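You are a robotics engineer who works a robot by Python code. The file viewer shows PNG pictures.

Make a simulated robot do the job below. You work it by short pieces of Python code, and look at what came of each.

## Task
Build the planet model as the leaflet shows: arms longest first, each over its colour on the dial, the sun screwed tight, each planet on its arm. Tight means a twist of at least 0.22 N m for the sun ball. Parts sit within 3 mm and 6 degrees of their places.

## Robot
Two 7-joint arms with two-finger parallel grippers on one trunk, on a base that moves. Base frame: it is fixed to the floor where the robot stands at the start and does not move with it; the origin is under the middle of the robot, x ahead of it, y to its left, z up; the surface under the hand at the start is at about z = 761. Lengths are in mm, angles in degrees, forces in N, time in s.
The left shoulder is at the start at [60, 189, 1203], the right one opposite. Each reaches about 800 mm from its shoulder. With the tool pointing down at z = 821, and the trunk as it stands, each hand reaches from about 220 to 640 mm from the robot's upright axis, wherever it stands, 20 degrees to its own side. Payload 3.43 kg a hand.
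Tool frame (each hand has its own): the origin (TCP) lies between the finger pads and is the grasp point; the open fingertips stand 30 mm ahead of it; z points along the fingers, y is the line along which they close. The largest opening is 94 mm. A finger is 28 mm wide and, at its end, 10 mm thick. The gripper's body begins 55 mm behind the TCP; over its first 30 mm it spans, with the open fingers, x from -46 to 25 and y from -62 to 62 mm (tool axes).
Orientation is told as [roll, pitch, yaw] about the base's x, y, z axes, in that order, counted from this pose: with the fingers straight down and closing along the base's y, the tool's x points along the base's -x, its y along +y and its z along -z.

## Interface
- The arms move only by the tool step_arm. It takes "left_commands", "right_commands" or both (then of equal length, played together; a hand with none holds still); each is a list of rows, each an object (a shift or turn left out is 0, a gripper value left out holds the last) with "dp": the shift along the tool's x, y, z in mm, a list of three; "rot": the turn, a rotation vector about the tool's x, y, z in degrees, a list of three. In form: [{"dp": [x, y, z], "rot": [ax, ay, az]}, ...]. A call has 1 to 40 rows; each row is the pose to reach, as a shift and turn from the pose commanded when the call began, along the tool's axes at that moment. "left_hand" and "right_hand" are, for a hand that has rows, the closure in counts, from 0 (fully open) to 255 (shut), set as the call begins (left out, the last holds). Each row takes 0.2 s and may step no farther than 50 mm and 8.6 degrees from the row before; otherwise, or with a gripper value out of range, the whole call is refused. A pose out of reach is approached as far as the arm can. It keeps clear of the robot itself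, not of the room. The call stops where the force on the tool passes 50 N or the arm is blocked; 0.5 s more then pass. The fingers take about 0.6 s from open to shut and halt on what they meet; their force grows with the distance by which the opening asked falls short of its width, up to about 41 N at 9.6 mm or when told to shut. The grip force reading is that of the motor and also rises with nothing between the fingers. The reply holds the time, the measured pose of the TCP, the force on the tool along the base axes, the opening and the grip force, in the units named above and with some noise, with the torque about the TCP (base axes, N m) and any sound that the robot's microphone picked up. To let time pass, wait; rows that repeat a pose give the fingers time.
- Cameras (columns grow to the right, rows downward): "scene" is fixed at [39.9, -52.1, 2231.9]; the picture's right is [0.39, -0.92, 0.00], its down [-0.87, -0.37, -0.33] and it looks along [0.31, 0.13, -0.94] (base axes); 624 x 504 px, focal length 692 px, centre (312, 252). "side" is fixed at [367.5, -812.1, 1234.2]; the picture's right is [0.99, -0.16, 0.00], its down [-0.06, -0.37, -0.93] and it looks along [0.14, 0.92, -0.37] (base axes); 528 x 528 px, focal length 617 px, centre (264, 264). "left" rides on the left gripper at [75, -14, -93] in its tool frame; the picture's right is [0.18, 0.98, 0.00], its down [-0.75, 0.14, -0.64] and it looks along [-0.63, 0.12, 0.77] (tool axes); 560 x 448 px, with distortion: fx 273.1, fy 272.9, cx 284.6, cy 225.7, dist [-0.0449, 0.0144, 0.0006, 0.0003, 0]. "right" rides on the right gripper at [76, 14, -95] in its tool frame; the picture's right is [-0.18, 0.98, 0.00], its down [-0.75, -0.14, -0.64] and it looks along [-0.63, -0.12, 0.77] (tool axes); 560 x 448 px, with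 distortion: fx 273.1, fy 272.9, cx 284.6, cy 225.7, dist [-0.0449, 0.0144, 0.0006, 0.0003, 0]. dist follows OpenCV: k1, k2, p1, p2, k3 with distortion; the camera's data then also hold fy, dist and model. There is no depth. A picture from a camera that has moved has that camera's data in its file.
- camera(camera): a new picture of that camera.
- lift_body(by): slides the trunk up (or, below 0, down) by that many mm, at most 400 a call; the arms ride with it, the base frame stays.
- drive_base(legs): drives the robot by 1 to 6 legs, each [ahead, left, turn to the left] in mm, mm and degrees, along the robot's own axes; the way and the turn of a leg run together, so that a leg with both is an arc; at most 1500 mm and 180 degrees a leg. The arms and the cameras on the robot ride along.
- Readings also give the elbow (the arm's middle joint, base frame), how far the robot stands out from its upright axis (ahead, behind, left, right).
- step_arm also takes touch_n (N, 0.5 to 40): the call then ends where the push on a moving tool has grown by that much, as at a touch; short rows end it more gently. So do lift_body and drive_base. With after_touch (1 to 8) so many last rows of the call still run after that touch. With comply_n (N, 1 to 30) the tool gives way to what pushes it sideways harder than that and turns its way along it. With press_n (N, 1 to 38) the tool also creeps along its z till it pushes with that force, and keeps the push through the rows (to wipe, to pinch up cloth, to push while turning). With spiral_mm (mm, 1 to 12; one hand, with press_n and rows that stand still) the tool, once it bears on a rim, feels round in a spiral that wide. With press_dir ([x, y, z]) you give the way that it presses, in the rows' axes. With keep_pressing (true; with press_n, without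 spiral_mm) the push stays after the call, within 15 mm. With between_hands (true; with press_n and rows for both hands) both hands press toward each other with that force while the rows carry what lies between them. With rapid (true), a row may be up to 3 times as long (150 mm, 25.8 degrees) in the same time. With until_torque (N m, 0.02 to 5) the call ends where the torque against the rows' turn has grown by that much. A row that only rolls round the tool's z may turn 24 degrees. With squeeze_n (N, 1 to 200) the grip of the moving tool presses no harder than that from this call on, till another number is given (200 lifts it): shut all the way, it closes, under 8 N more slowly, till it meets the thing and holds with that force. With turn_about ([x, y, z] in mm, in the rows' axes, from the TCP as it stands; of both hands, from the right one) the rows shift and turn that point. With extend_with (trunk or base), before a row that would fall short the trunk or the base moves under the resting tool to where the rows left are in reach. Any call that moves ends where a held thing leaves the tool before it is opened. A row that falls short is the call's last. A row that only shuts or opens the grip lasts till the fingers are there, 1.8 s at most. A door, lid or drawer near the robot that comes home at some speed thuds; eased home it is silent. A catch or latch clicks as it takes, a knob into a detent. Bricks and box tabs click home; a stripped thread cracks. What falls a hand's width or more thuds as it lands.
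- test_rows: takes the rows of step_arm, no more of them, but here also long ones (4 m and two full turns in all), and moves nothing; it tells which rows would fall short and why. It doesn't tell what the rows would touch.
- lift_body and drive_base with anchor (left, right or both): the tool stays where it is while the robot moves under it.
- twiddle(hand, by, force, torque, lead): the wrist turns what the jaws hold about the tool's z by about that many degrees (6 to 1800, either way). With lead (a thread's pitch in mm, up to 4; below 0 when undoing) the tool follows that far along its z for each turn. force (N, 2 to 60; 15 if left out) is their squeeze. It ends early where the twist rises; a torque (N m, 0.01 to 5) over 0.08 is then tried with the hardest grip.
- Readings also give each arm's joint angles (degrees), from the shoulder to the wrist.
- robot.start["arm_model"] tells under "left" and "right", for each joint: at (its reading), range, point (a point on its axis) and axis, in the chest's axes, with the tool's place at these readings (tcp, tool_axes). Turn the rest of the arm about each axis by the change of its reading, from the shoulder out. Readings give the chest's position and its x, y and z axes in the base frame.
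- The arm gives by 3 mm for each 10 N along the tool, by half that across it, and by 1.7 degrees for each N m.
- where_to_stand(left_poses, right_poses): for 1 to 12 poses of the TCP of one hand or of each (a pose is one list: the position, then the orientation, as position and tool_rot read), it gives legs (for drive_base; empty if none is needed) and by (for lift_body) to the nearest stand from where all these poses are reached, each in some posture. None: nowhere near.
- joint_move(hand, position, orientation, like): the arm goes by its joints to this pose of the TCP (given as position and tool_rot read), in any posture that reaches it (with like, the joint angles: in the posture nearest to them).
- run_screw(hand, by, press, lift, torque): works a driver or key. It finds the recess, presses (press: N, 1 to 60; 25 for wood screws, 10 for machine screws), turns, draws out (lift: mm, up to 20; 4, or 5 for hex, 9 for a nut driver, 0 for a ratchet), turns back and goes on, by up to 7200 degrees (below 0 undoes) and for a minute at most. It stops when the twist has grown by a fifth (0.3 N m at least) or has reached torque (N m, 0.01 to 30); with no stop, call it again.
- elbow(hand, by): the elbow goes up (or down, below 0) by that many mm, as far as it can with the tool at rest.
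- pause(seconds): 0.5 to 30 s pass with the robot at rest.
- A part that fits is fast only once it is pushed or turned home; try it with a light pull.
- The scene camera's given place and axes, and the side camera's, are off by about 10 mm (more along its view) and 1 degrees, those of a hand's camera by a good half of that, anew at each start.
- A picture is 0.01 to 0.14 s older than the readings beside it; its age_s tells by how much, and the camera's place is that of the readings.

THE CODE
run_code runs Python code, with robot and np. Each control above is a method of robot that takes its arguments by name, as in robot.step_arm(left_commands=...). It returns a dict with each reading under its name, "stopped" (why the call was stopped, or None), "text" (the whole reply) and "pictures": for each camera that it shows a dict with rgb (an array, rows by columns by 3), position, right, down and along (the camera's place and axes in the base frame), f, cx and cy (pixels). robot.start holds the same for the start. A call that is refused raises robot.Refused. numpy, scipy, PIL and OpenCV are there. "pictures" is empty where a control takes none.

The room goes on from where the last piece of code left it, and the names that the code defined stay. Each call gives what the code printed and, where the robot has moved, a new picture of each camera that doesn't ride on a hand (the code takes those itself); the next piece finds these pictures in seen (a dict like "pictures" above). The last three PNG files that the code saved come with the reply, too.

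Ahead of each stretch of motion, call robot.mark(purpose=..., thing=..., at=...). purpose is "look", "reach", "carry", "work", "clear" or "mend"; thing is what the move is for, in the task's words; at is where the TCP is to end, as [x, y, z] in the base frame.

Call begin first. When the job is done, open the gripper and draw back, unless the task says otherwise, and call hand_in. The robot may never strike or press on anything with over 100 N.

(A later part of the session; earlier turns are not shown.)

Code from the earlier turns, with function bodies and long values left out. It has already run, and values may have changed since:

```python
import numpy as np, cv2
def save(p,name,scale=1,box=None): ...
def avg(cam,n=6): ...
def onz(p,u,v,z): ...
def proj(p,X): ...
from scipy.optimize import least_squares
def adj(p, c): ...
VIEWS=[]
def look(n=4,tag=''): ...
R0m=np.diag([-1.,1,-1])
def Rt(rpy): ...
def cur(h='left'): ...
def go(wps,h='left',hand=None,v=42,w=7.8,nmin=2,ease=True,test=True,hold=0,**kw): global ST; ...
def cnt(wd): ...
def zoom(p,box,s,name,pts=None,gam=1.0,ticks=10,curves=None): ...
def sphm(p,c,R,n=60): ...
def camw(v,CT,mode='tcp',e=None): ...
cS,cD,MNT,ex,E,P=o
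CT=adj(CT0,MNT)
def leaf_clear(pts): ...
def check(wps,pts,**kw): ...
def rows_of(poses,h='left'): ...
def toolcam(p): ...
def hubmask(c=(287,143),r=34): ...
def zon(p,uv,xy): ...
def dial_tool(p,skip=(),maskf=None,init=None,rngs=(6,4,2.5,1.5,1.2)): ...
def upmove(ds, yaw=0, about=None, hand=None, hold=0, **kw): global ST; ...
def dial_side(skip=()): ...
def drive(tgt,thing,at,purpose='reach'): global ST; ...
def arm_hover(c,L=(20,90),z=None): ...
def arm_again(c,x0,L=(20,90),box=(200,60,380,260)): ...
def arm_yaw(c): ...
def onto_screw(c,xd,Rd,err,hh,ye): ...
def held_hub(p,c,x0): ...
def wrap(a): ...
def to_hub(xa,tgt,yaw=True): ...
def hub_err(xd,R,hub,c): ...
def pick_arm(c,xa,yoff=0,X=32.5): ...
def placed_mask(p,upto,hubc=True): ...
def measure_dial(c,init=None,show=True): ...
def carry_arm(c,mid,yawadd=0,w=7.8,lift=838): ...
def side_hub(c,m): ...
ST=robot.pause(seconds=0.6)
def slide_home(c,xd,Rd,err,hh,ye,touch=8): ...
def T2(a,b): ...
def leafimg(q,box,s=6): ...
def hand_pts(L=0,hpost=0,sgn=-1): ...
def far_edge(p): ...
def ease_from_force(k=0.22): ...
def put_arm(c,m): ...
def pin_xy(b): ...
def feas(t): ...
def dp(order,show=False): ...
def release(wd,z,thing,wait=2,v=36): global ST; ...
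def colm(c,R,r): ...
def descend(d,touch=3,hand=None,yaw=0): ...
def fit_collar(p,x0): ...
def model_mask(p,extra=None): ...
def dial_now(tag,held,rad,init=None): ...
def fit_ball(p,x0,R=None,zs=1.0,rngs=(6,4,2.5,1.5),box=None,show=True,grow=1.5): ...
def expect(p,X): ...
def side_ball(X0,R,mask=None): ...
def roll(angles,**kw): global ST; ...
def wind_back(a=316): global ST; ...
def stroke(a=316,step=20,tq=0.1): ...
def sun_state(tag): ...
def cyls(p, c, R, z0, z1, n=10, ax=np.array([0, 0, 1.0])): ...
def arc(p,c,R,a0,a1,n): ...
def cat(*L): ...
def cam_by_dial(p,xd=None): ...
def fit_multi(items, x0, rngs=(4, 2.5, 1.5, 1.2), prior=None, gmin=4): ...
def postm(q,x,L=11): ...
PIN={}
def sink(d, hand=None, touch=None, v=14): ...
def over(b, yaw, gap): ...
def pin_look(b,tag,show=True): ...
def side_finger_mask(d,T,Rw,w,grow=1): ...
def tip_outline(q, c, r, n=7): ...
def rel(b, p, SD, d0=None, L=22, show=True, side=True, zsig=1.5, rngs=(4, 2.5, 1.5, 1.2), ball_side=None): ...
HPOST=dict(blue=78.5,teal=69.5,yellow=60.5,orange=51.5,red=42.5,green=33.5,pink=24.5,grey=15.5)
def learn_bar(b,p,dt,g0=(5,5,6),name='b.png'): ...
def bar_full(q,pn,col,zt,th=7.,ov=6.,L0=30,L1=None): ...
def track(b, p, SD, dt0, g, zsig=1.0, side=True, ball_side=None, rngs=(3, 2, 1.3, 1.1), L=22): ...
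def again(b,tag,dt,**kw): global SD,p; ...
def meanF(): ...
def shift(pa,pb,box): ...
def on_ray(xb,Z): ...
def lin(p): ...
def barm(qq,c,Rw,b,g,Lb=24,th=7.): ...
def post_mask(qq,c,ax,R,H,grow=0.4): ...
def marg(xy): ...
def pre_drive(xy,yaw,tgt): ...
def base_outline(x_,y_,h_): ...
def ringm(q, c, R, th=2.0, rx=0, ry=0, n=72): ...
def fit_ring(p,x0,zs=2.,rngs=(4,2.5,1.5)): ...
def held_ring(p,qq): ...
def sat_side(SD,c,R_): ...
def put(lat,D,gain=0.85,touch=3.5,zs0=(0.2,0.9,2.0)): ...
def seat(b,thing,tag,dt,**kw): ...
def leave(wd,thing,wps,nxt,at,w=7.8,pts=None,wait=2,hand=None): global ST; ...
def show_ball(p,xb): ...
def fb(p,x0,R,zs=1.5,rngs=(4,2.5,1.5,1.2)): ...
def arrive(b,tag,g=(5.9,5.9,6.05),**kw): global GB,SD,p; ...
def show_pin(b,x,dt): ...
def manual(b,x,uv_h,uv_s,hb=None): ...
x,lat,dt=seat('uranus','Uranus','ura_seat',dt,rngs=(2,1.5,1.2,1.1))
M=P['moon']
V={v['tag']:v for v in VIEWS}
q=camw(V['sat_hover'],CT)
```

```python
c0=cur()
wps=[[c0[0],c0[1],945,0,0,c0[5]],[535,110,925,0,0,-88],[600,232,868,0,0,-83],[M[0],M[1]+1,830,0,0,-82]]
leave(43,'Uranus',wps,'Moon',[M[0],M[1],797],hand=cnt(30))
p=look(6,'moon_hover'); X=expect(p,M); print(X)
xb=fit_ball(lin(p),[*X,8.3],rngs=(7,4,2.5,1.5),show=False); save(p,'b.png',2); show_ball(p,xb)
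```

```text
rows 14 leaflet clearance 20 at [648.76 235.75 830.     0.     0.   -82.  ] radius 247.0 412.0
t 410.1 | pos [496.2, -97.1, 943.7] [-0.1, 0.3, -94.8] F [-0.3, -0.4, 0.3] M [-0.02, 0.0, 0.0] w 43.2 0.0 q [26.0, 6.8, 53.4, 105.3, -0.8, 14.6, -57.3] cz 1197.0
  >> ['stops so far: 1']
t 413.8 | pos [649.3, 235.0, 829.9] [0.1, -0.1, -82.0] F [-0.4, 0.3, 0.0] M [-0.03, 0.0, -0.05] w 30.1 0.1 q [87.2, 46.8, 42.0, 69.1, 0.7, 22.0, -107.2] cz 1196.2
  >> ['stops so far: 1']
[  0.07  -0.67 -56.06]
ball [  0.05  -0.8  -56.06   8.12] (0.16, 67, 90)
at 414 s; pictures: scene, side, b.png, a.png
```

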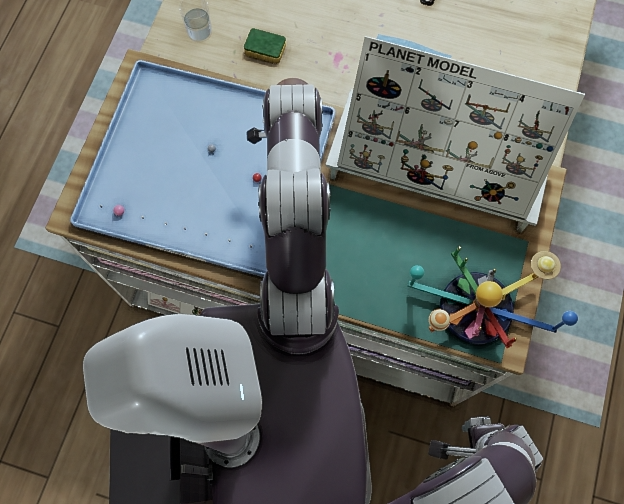

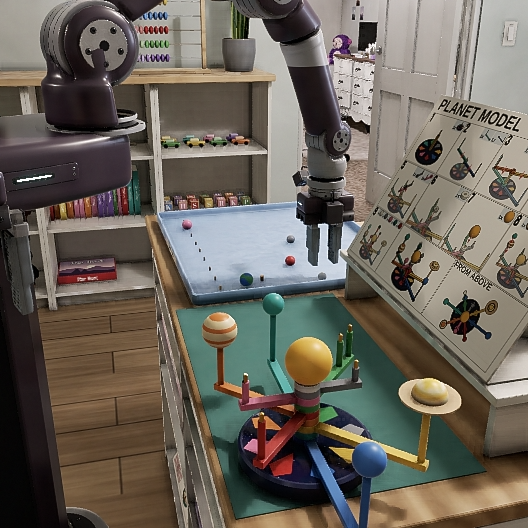

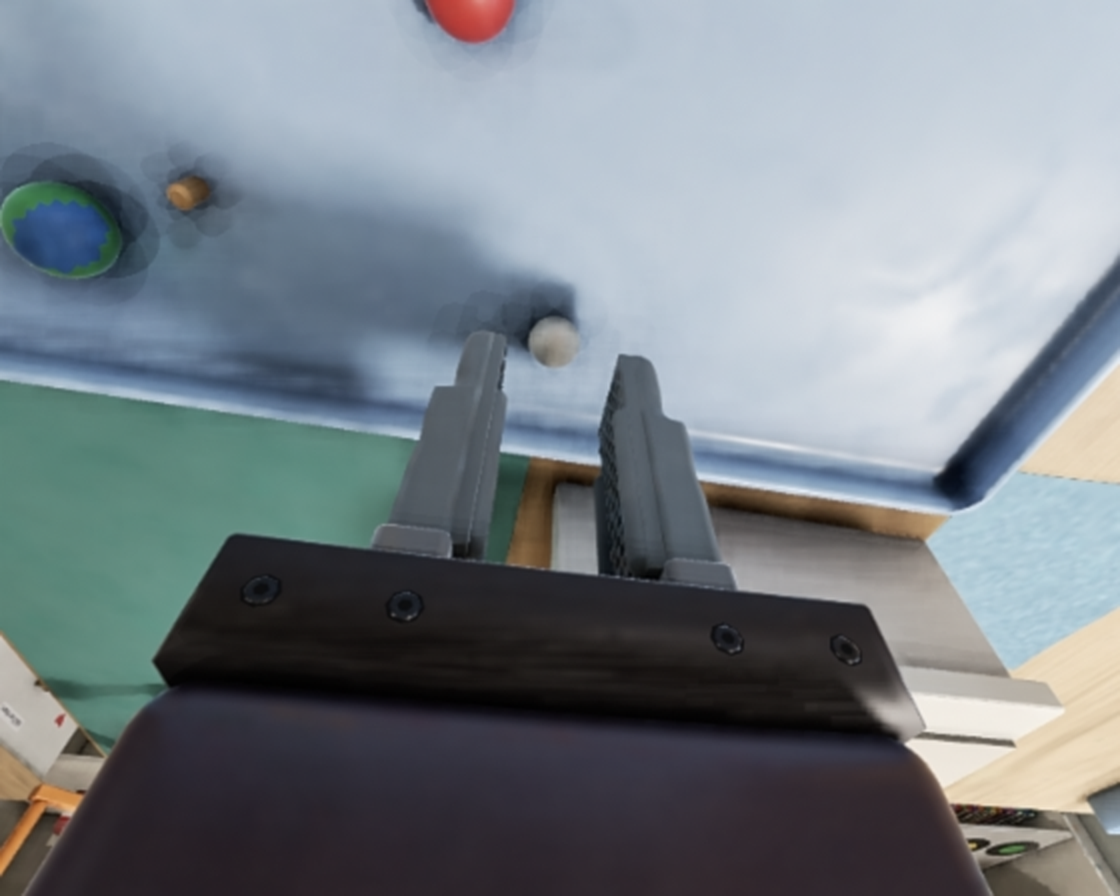

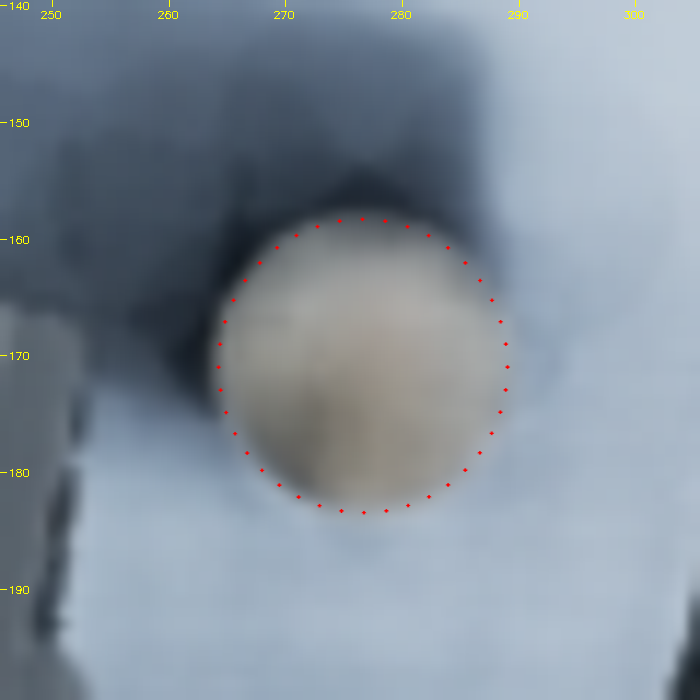

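```python
def sink_guard(d,hand):
    d=np.array(d,float); D=-d[2]; zs=np.r_[np.linspace(4.5,D-5,max(2,int(np.ceil((D-9.5)/4.9))+1)),D-1.8,D]
    return upmove([[d[0]*min(1,2.5*z/D),d[1]*min(1,2.5*z/D),-z] for z in zs],hand=hand,touch_n=2.5)
sink_guard([0,-0.5,-32.3],cnt(25))
p=look(6,'moon_low'); xb=fb(p,[0,0,xb[2]+32.3],8.25,zs=1.0)
```

```text
t 415.9 | pos [647.3, 234.5, 799.0] [0.0, -0.1, -82.0] F [0.4, -0.1, -0.3] M [0.0, 0.02, 0.02] w 25.3 0.0 q [87.1, 52.8, 41.7, 65.2, 0.7, 20.2, -107.2] cz 1196.2
  >> ['stops so far: 1']
ball [ -1.26  -0.05 -23.09   8.25] (0.19, 79, 90)
at 416 s; pictures: scene, side, a.png
```

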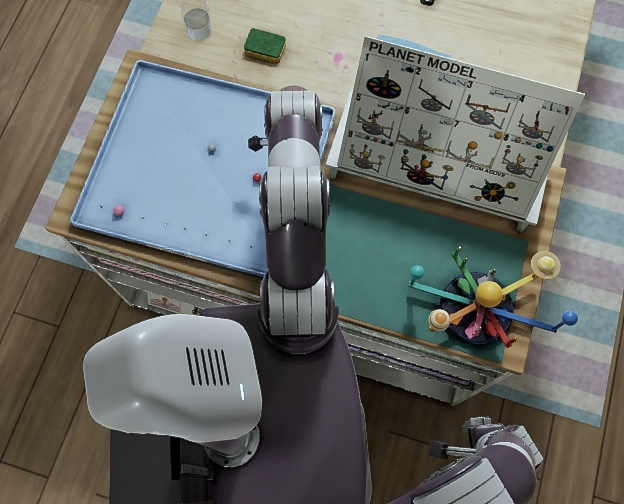

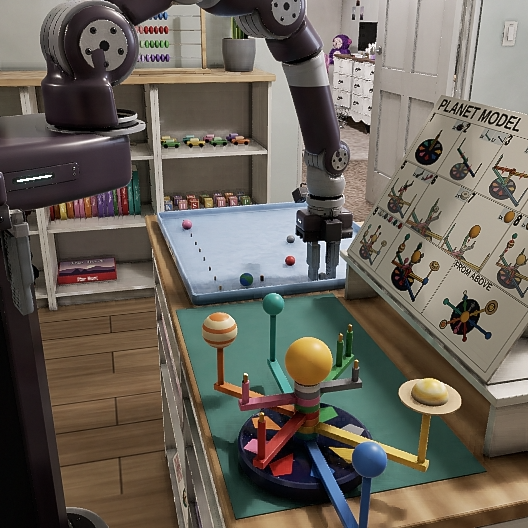

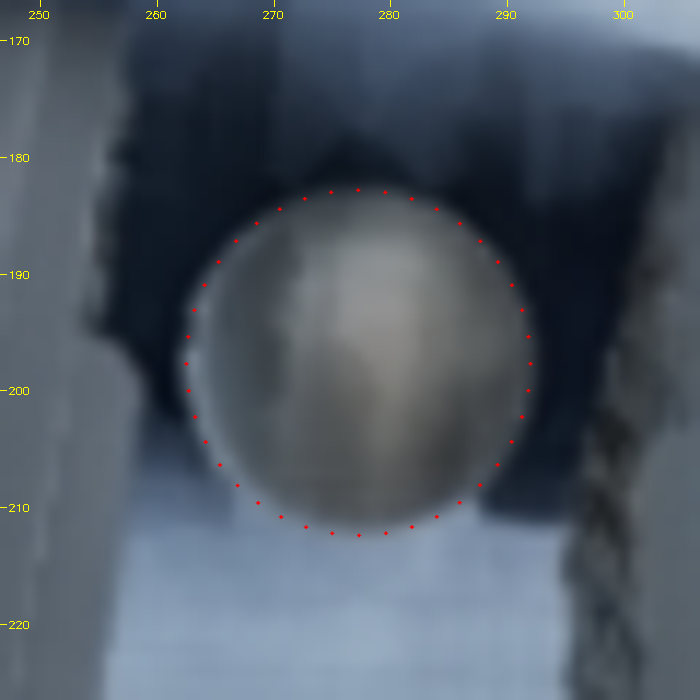

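```python
SD=adj(avg('side',8),cD); Rw=Rt(p['rot'])@R0m
Mw=np.array([M[0],M[1],772.6]); c_=proj(SD,Mw)
cv_=[]
for dzb in (-25,):
    T=Mw-Rw@np.array([0,0,dzb])
    for s in(-1,1):
        cv_.append(proj(SD,T+np.array([[sx*14,s*(p['w']/2+t),-31] for sx,t in((-1,0),(1,0),(1,10),(-1,10),(-1,0))])@Rw.T))
zoom(SD,(int(c_[0]-28),int(c_[1]-28),int(c_[0]+28),int(c_[1]+16)),18,'a.png',curves=cv_+[proj(SD,sphm(SD,Mw,8.25,30)[0])],gam=0.8)
zoom(SD,(int(c_[0]-28),int(c_[1]-28),int(c_[0]+28),int(c_[1]+16)),18,'b.png',gam=0.8)
```

```text
at 416 s; pictures: a.png, b.png
```

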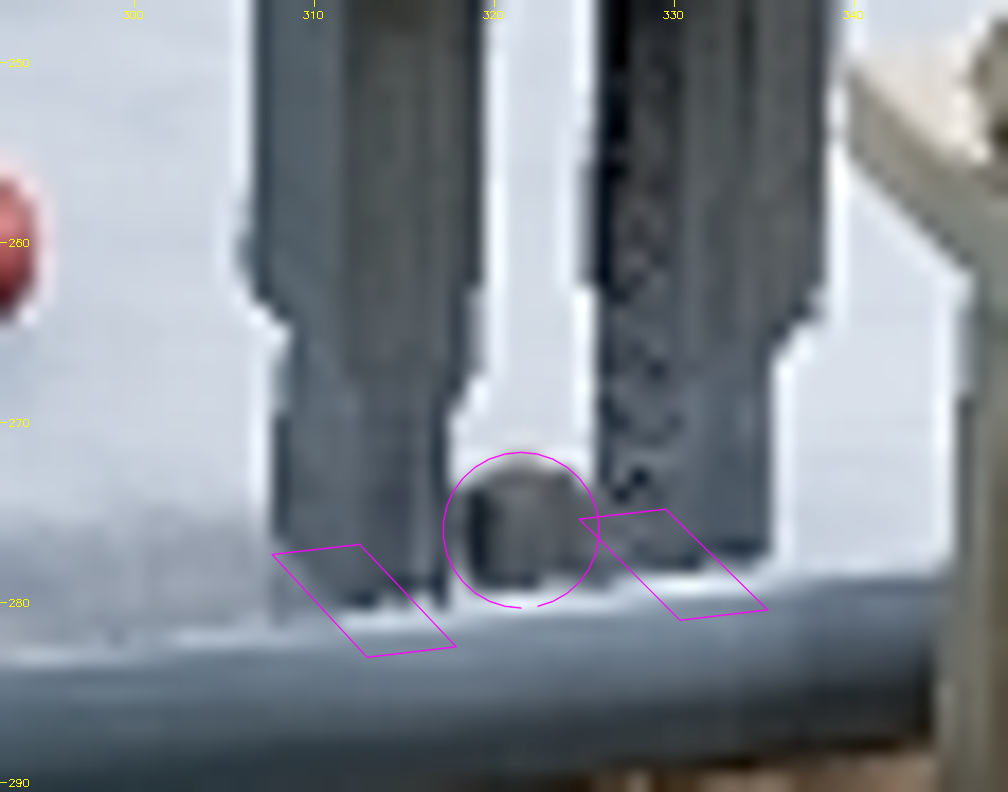

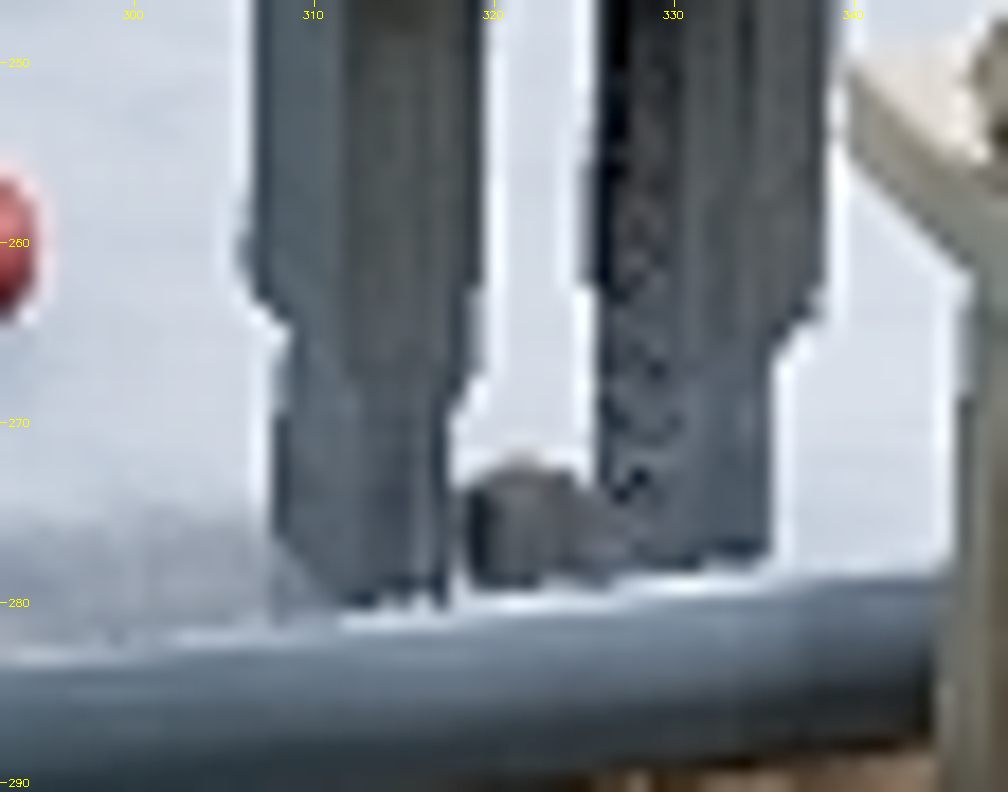

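```python
upmove([[0,0,-1.0],[0,0,-1.8]],hand=cnt(21),touch_n=2.5)
p=look(6,'moon_low2'); xb=fb(p,[xb[0],0,xb[2]+1.8],8.25,zs=1.0,rngs=(2.5,1.5,1.2))
if abs(xb[1])<0.35:
    upmove([[0,0,0]],hand=255)
    p=look(6,'moon_held'); xb=fb(p,[xb[0],0,xb[2]],8.25,zs=1.0,rngs=(2.5,1.5,1.2))
```

```text
t 416.7 | pos [648.5, 235.7, 796.2] [0.0, -0.1, -82.0] F [0.4, 0.6, 0.9] M [0.03, -0.03, 0.0] w 20.6 0.1 q [87.1, 53.4, 41.5, 64.8, 0.6, 20.3, -107.0] cz 1196.2
  >> ['stops so far: 1']
ball [ -1.59  -0.25 -20.59   8.25] (0.17, 75, 90)
t 417.2 | pos [648.8, 235.4, 796.2] [0.2, 0.0, -82.1] F [-0.8, -0.2, 0.6] M [0.04, 0.03, -0.02] w 14.9 41.2 q [87.0, 53.2, 41.7, 65.0, 0.5, 19.8, -106.9] cz 1196.2
  >> ['stops so far: 1']
ball [ -1.27  -0.28 -20.98   8.25] (0.11, 38, 90)
at 417 s; pictures: scene, side, a.png
```

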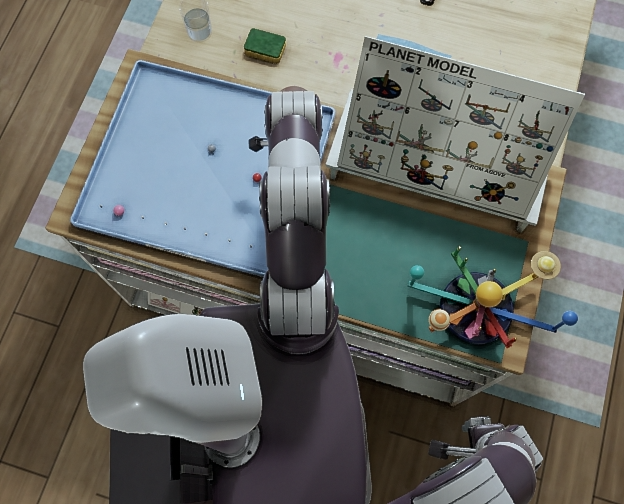

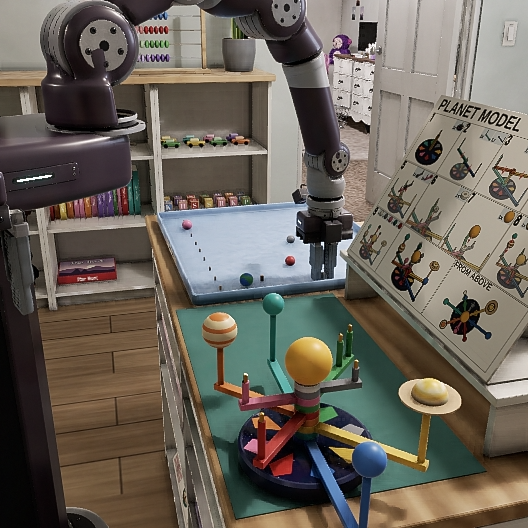

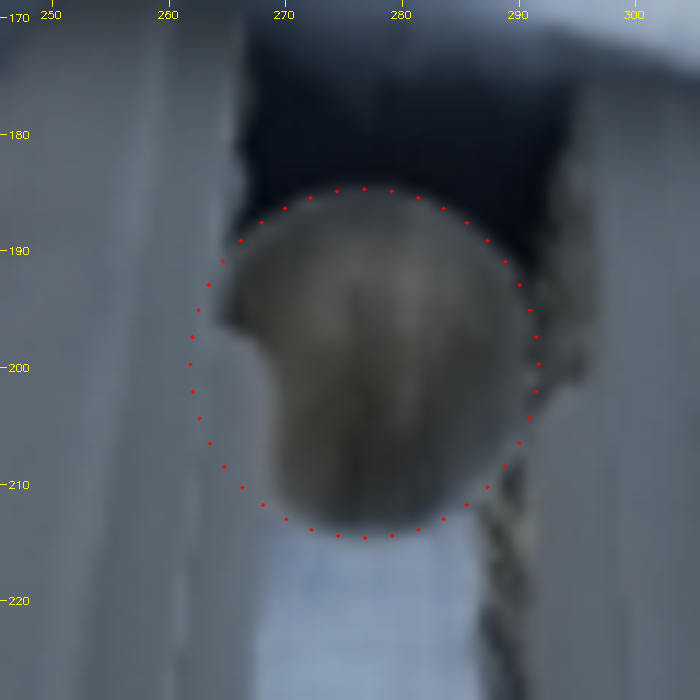

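```python
RBALL=RHIDE=8.5; HB=on_ray(xb,-24.0); print(HB)
PIN['moon']=np.array([582.3,-158.6,871,881,3.5,2.2]); PIN['earth'][2:4]=[871,881]
for b in('mercury','venus','mars'): PIN[b][2:4]=[871,881]
for k,c in enumerate(['blue','teal','yellow','orange','red','green','pink','grey']): HPOST[c]=79.7-9*k
c0=cur(); e_=over('moon',-114,14)
robot.mark(purpose='carry',thing='Moon',at=[e_[0],e_[1],float(e_[2]-25)])
wps=[[c0[0]-1,c0[1]+1,832,0,0,-82],[600,232,872,0,0,-83],[555,100,925,0,0,-92],[574,-110,935,0,0,-110],e_]
assert check(wps,hand_pts())>17
go(wps)
x,lat,dt=arrive('moon','moon_over'); save(p,'c.png',2)
```

```text
[  0.79   0.   -24.  ]
rows 15 leaflet clearance 21 at [648.68 235.99 809.2    0.11   0.   -82.03] radius 283.0 413.0
t 420.8 | pos [581.3, -155.8, 925.9] [0.0, 0.1, -114.0] F [-0.2, 0.2, 0.8] M [0.01, -0.01, 0.01] w 14.9 40.6 q [26.7, 25.7, 43.5, 85.3, -0.1, 25.4, -77.9] cz 1195.1
  >> ['stops so far: 1']
ball [  1.26   0.04 -24.     8.67] (0.09, 34, 90)
held now [  1.26   0.04 -24.     8.67] before [  0.79   0.   -24.  ]
by reading [  0.2   0.9 -33.7]
pin [ 582.18 -158.66  870.09] Rside 8.61 (0.25, 74, 104) | offset base [  0.28  -2.74 -33.16] tool [2.39 1.38] gap to tip 14.7
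pin [ 582.18 -158.65  870.01] Rside 8.46 (0.21, 76, 104) | offset base [ -0.35  -4.01 -32.75] tool [3.8  1.32] gap to tip 14.3
at 421 s; pictures: scene, side, a.png, b.png, c.png
```

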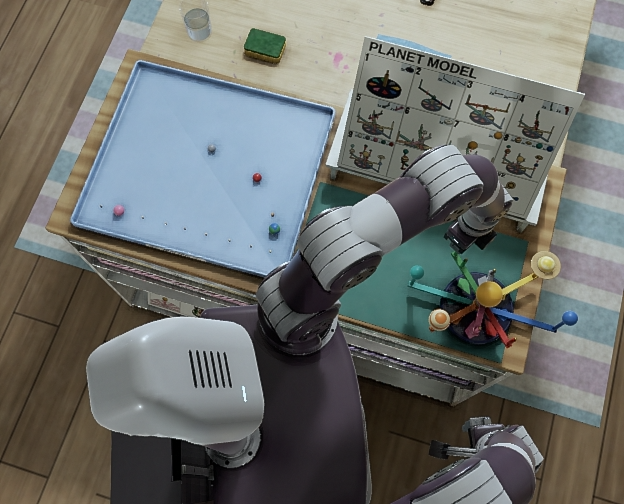

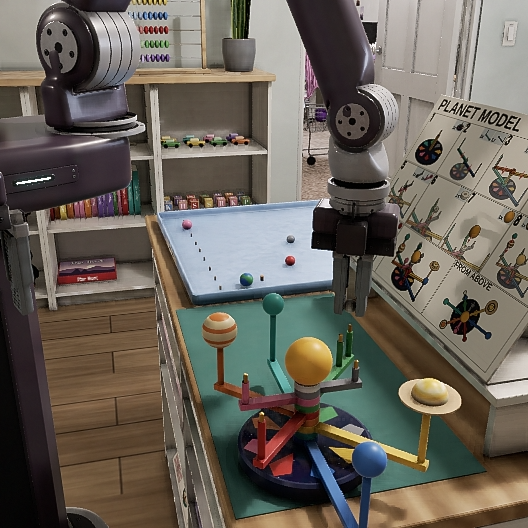

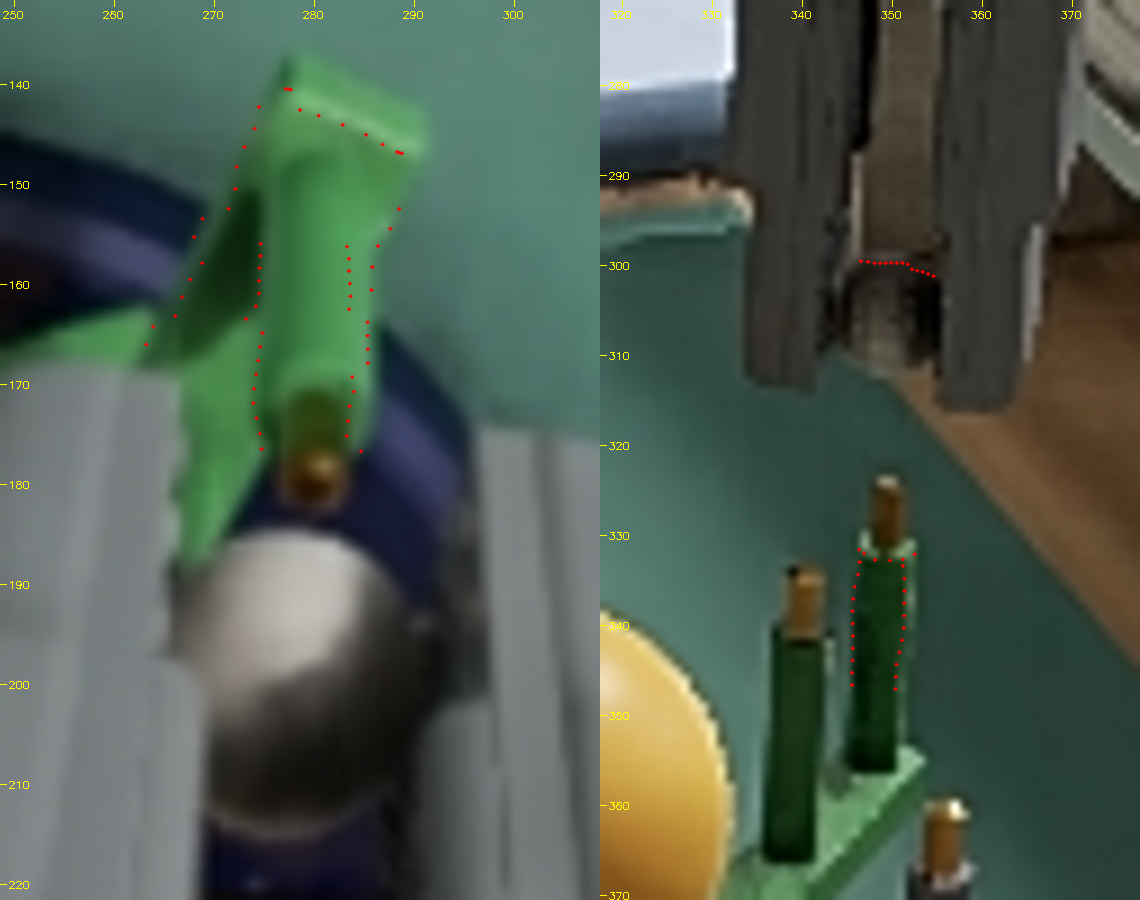

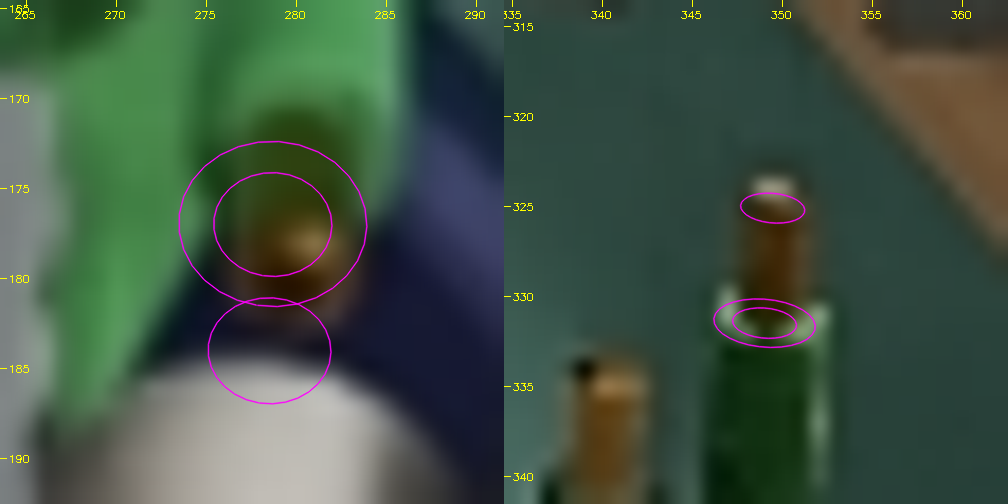

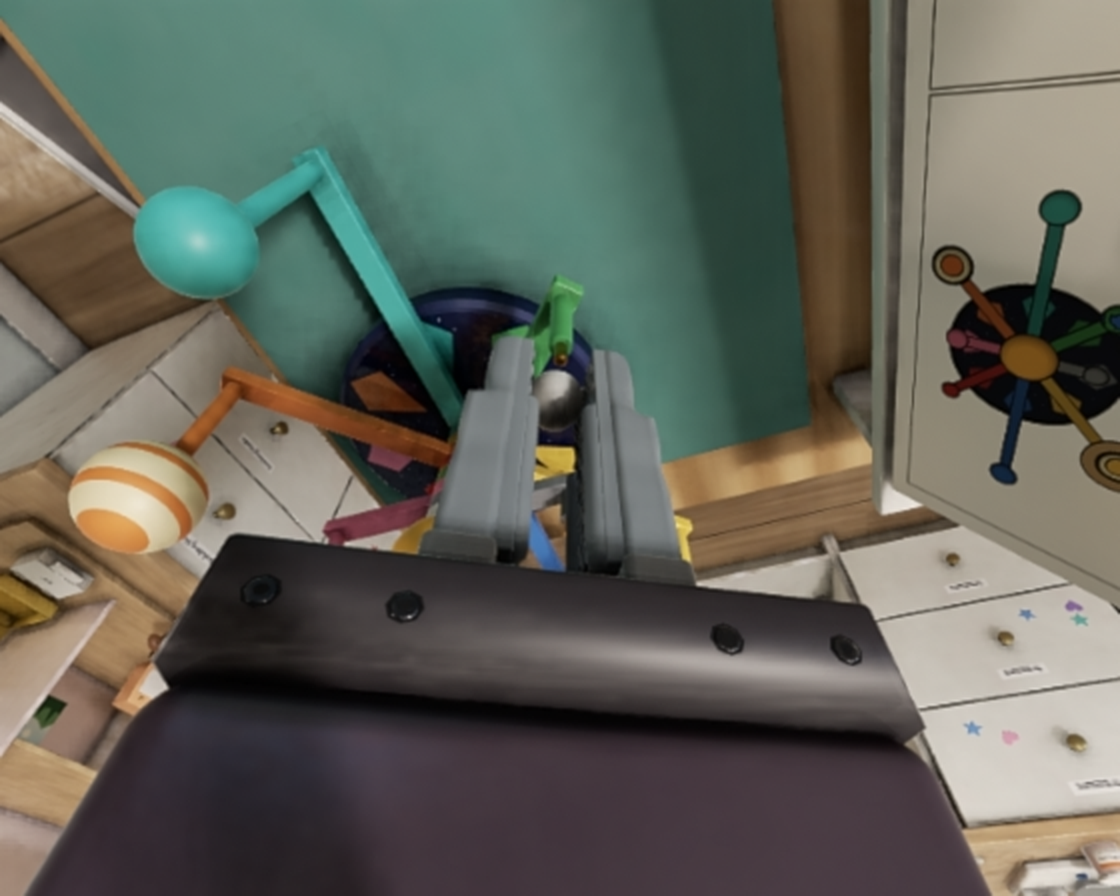

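```python
HB=np.array([1.0,0.0,-24.]); PIN['moon'][4]=4.0
def manual(b,x,uv_h,uv_s,uv_b=None):
    qq=toolcam(p); Rw=Rt(p['rot'])@R0m; Pn=PIN[b]; cs=proj(SD,x[:3]-x[3:6]) if uv_b is None else np.array(uv_b)
    def r(y): return np.r_[proj(qq,HB+Rw.T@y[3:6])-uv_h,(proj(SD,y[:3])-uv_s)*.7,(proj(SD,y[:3]-y[3:6])-cs)*[.3,.7],(y[1]-Pn[1])*.3]
    s=least_squares(r,x[:6]); y=np.r_[s.x,x[6:]]; dt=Rw.T@y[3:6]; ax=Rw.T@[0,0,1.]; lat=dt-ax*(dt@ax)
    print('pin',y[:3].round(2),'offset base',y[3:6].round(2),'tool',lat[:2].round(2),'res',s.fun.round(2)); show_pin(b,y,dt)
    c_=proj(SD,y[:3]-y[3:6]); zoom(SD,(int(c_[0]-20),int(c_[1]-15),int(c_[0]+20),int(c_[1]+32)),14,'c.png',ticks=5,pts=proj(SD,sphm(SD,y[:3]-y[3:6],RBALL,30)[0])); return y,lat,dt
x,lat,dt=manual('moon',x,[280.2,173.0],[349.4,331.0],[349.7,305.9])
PIN['moon'][:3]=x[:3]; PIN['moon'][3]=x[2]+10; PIN['earth'][2]=x[2]
GB=learn_bar('moon',p,dt,g0=(6,6,6.2),name='a.png')
```

```text
pin [ 582.71 -158.6   870.58] offset base [  1.29  -1.85 -34.08] tool [1.16 1.93] res [-0. -0.  0.  0. -0. -0.  0.]
bar [4.68 5.92 4.6 ] (0.21, 23, 29)
at 421 s; pictures: b.png, c.png, a.png
```

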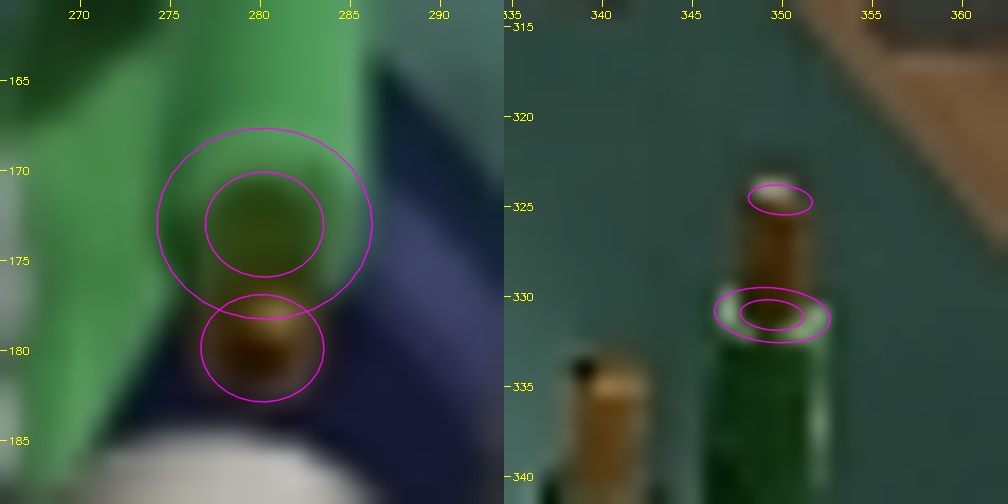

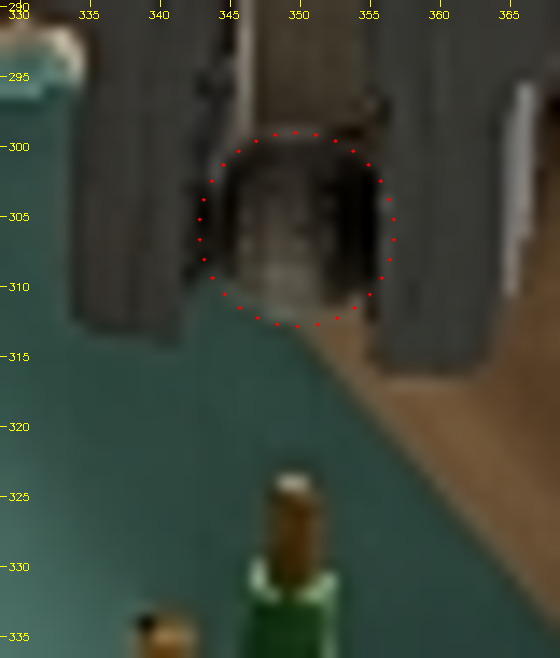

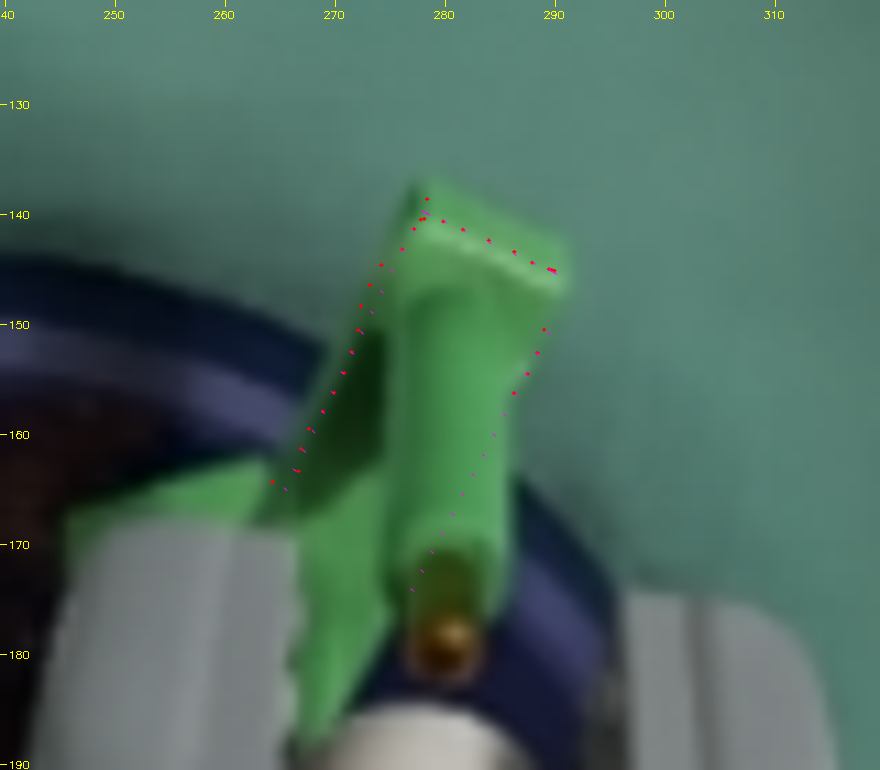

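```python
def peek(b,tag,x,dt,move):
    # new pictures, with the overlay where the commanded move should have put things
    global p,SD
    p=look(6,tag); SD=adj(avg('side',6),cD); Rw=Rt(p['rot'])@R0m; d2=dt-np.array(move); y=x.copy(); y[3:6]=Rw@d2
    show_pin(b,y,d2); qq=toolcam(p); c_=proj(SD,y[:3]-y[3:6])
    print('predicted: hand',proj(qq,HB+d2).round(1),'side shoulder',proj(SD,y[:3]).round(1),'side ball',c_.round(1))
    zoom(SD,(int(c_[0]-20),int(c_[1]-18),int(c_[0]+20),int(c_[1]+32)),14,'c.png',ticks=5,pts=proj(SD,sphm(SD,y[:3]-y[3:6],RBALL,30)[0]))
    c_=proj(qq,HB+d2); zoom(p,(int(c_[0]-20),int(c_[1]-40),int(c_[0]+20),int(c_[1]+15)),16,'a.png',ticks=5); return y,d2
mv=[lat[0]*.8,lat[1]*.8,-12.5]; sink(mv,v=8)
x,dt=peek('moon','moon_near',x,dt,mv)
```

```text
t 422.2 | pos [582.9, -155.8, 913.4] [0.0, 0.1, -113.9] F [0.8, -0.2, 0.0] M [0.0, 0.01, 0.01] w 14.9 40.9 q [26.7, 27.9, 43.9, 84.0, -0.1, 24.2, -77.8] cz 1195.1
  >> ['stops so far: 1']
predicted: hand [277.9 181.1] side shoulder [349.4 331. ] side ball [350.2 315.5]
at 422 s; pictures: scene, side, b.png, c.png, a.png
```

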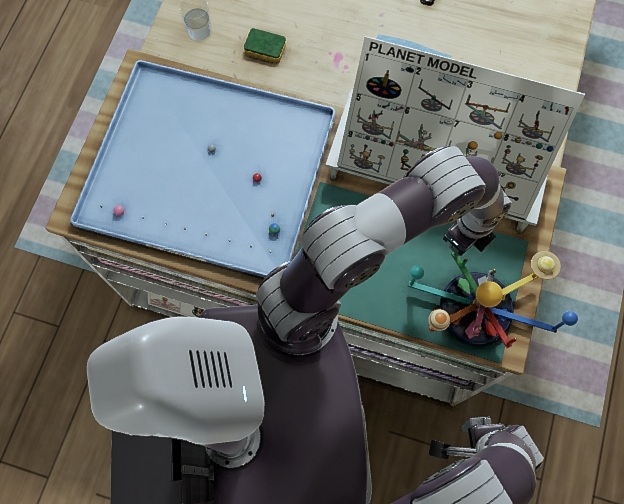

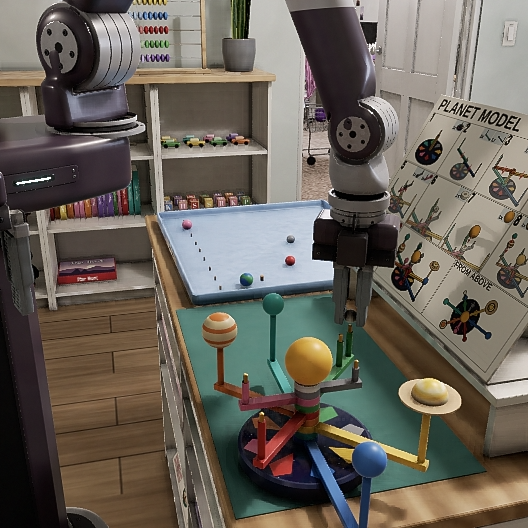

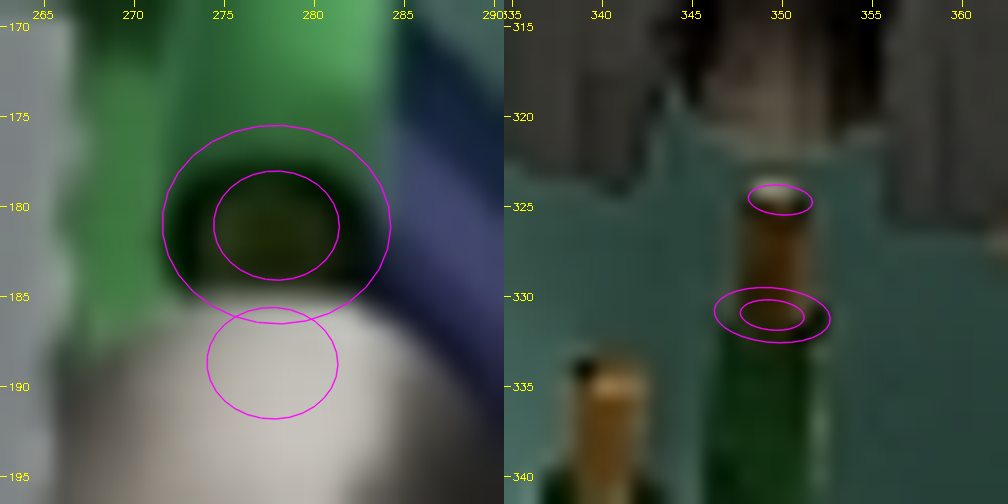

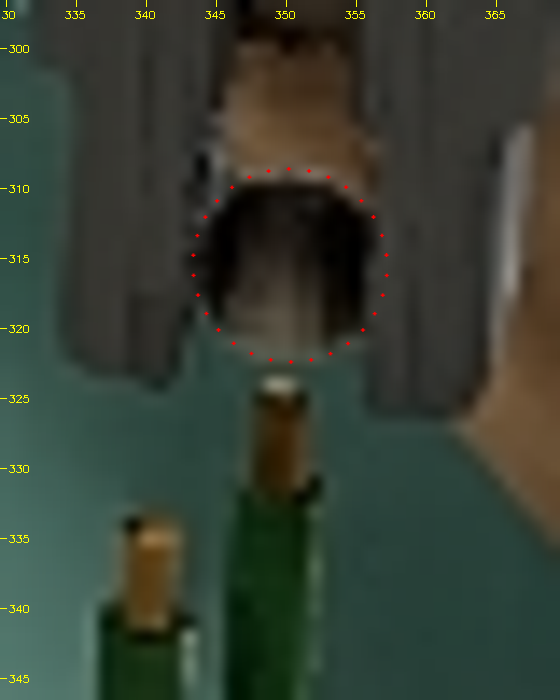

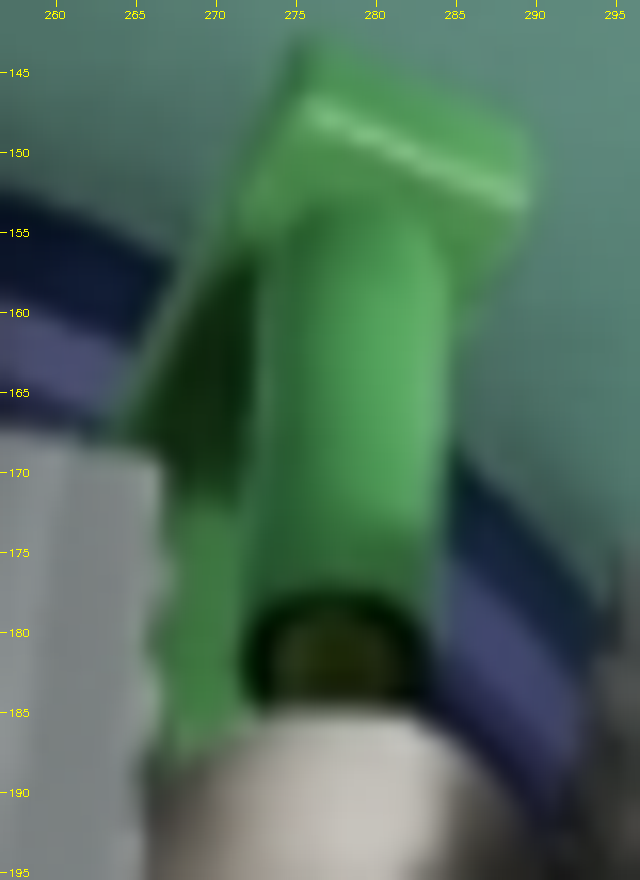

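```python
x,lat,dt=manual('moon',x,[277.6,182.2],[349.4,331.0],[350.0,315.65])
assert np.hypot(*lat[:2])<1.5
D=-dt[2]-7.4+2.2; put(lat,D,gain=0.85,touch=3.0); z_=p['tcp'][2]-ST['left_position'][2]; print('went down',z_,'of',D)
x,dt=peek('moon','moon_on',x,dt,[lat[0],lat[1],-z_])
```

```text
pin [ 582.65 -158.6   870.59] offset base [ -0.02  -0.85 -21.05] tool [0.79 0.32] res [ 0.01  0.   -0.03 -0.    0.07  0.    0.  ]
t 424.1 | pos [582.7, -158.9, 907.3] [-0.1, 0.1, -113.9] F [0.1, -0.2, 0.4] M [-0.02, -0.02, 0.0] w 14.9 40.7 q [26.5, 28.9, 44.1, 83.3, -0.2, 23.7, -77.6] cz 1195.1
  >> ['stops so far: 1', "stopped in row 7 (left hand): the force on the tool changed by as much as was asked; the commanded pose now lies on the row's line, as far along as the tool got"]
went down 6.100000000000023 of 15.845858073566031
predicted: hand [277.1 186.2] side shoulder [349.4 331. ] side ball [350.1 320.4]
at 424 s; pictures: scene, side, b.png, c.png, a.png
```

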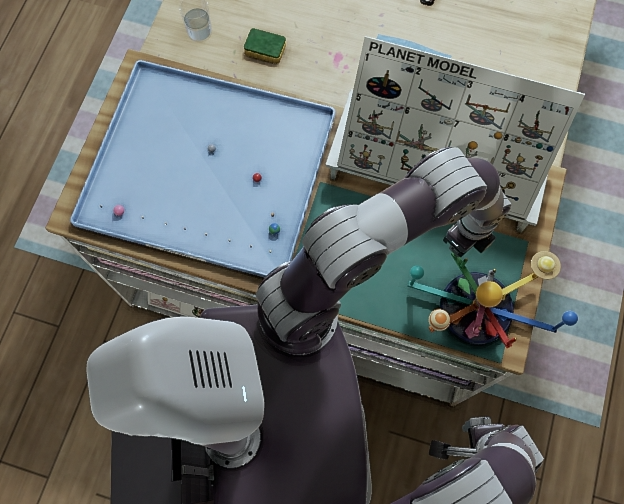

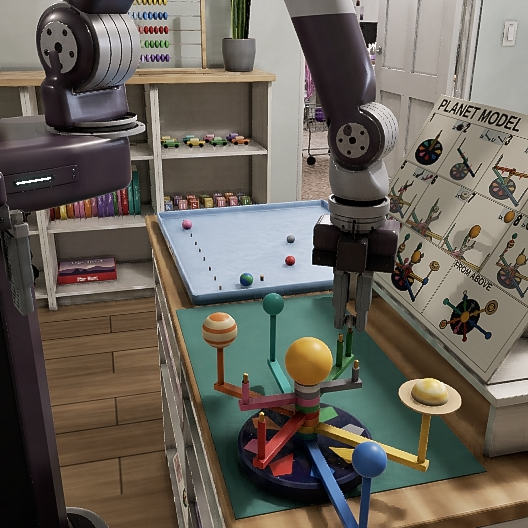

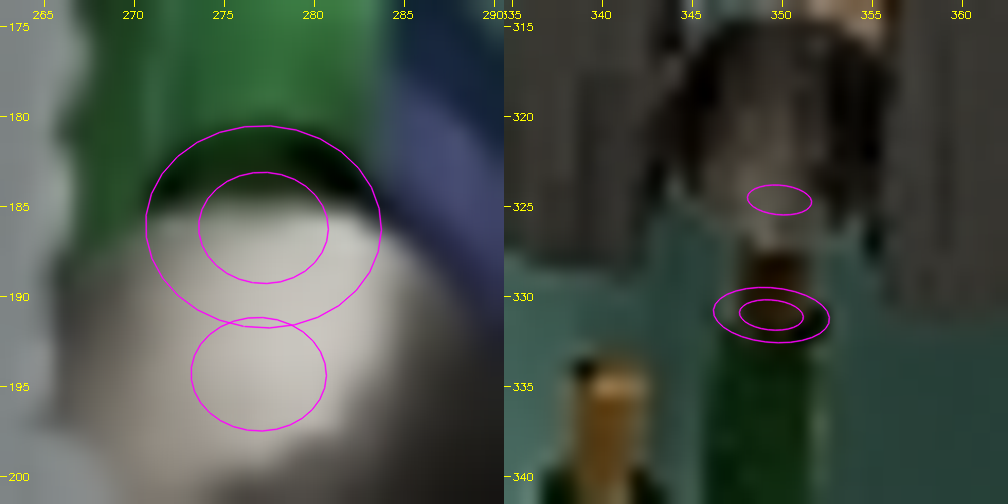

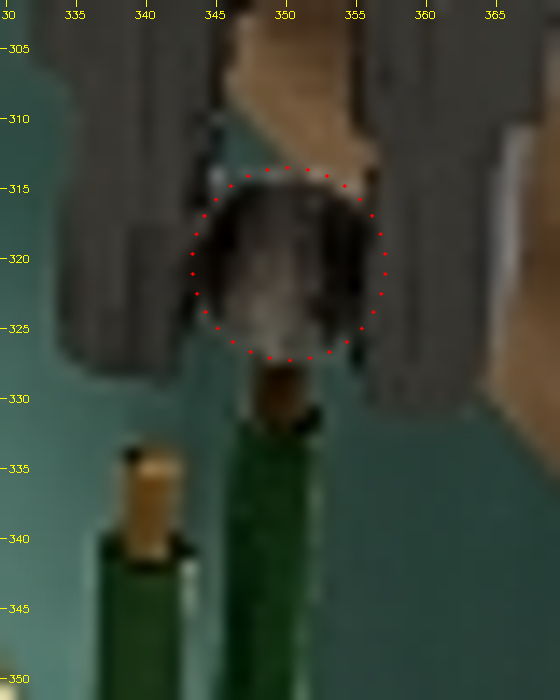

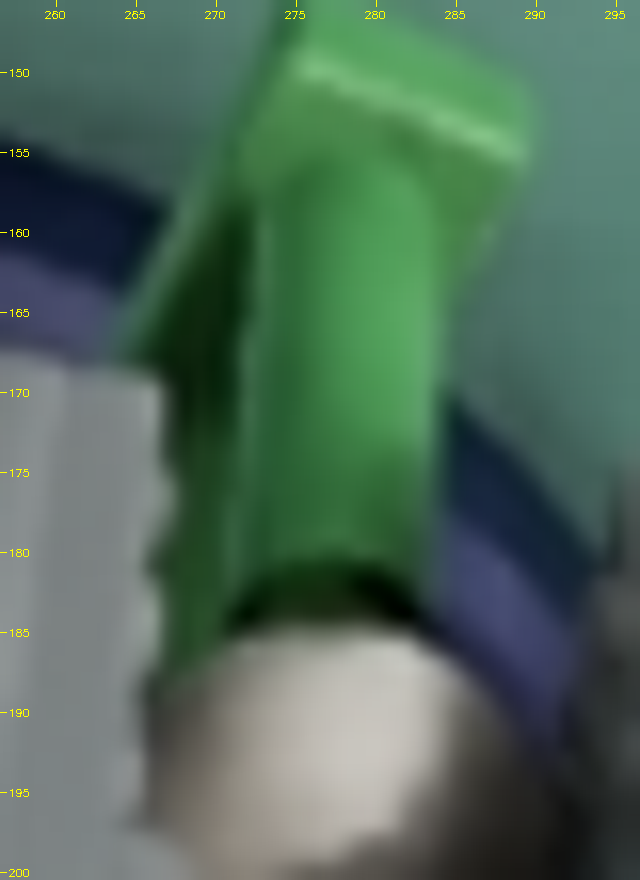

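```python
upmove([[-0.1,-0.1,-z] for z in (0.8,1.8,3,4.3,5.6,6.9,8.2,9.4)],touch_n=5); z_=p['tcp'][2]-ST['left_position'][2]; print('went down',z_)
x,dt=peek('moon','moon_on2',x,dt,[0,0,-z_])
```

```text
t 426.0 | pos [582.2, -157.9, 898.1] [-0.1, 0.1, -113.9] F [-0.6, 0.5, -0.7] M [0.0, 0.0, 0.02] w 14.9 41.2 q [26.5, 30.1, 44.4, 82.6, -0.2, 22.9, -77.6] cz 1195.1
  >> ['stops so far: 1']
went down 9.199999999999932
predicted: hand [276.9 194.5] side shoulder [349.4 331. ] side ball [349.7 326.9]
at 426 s; pictures: scene, side, b.png, c.png, a.png
```

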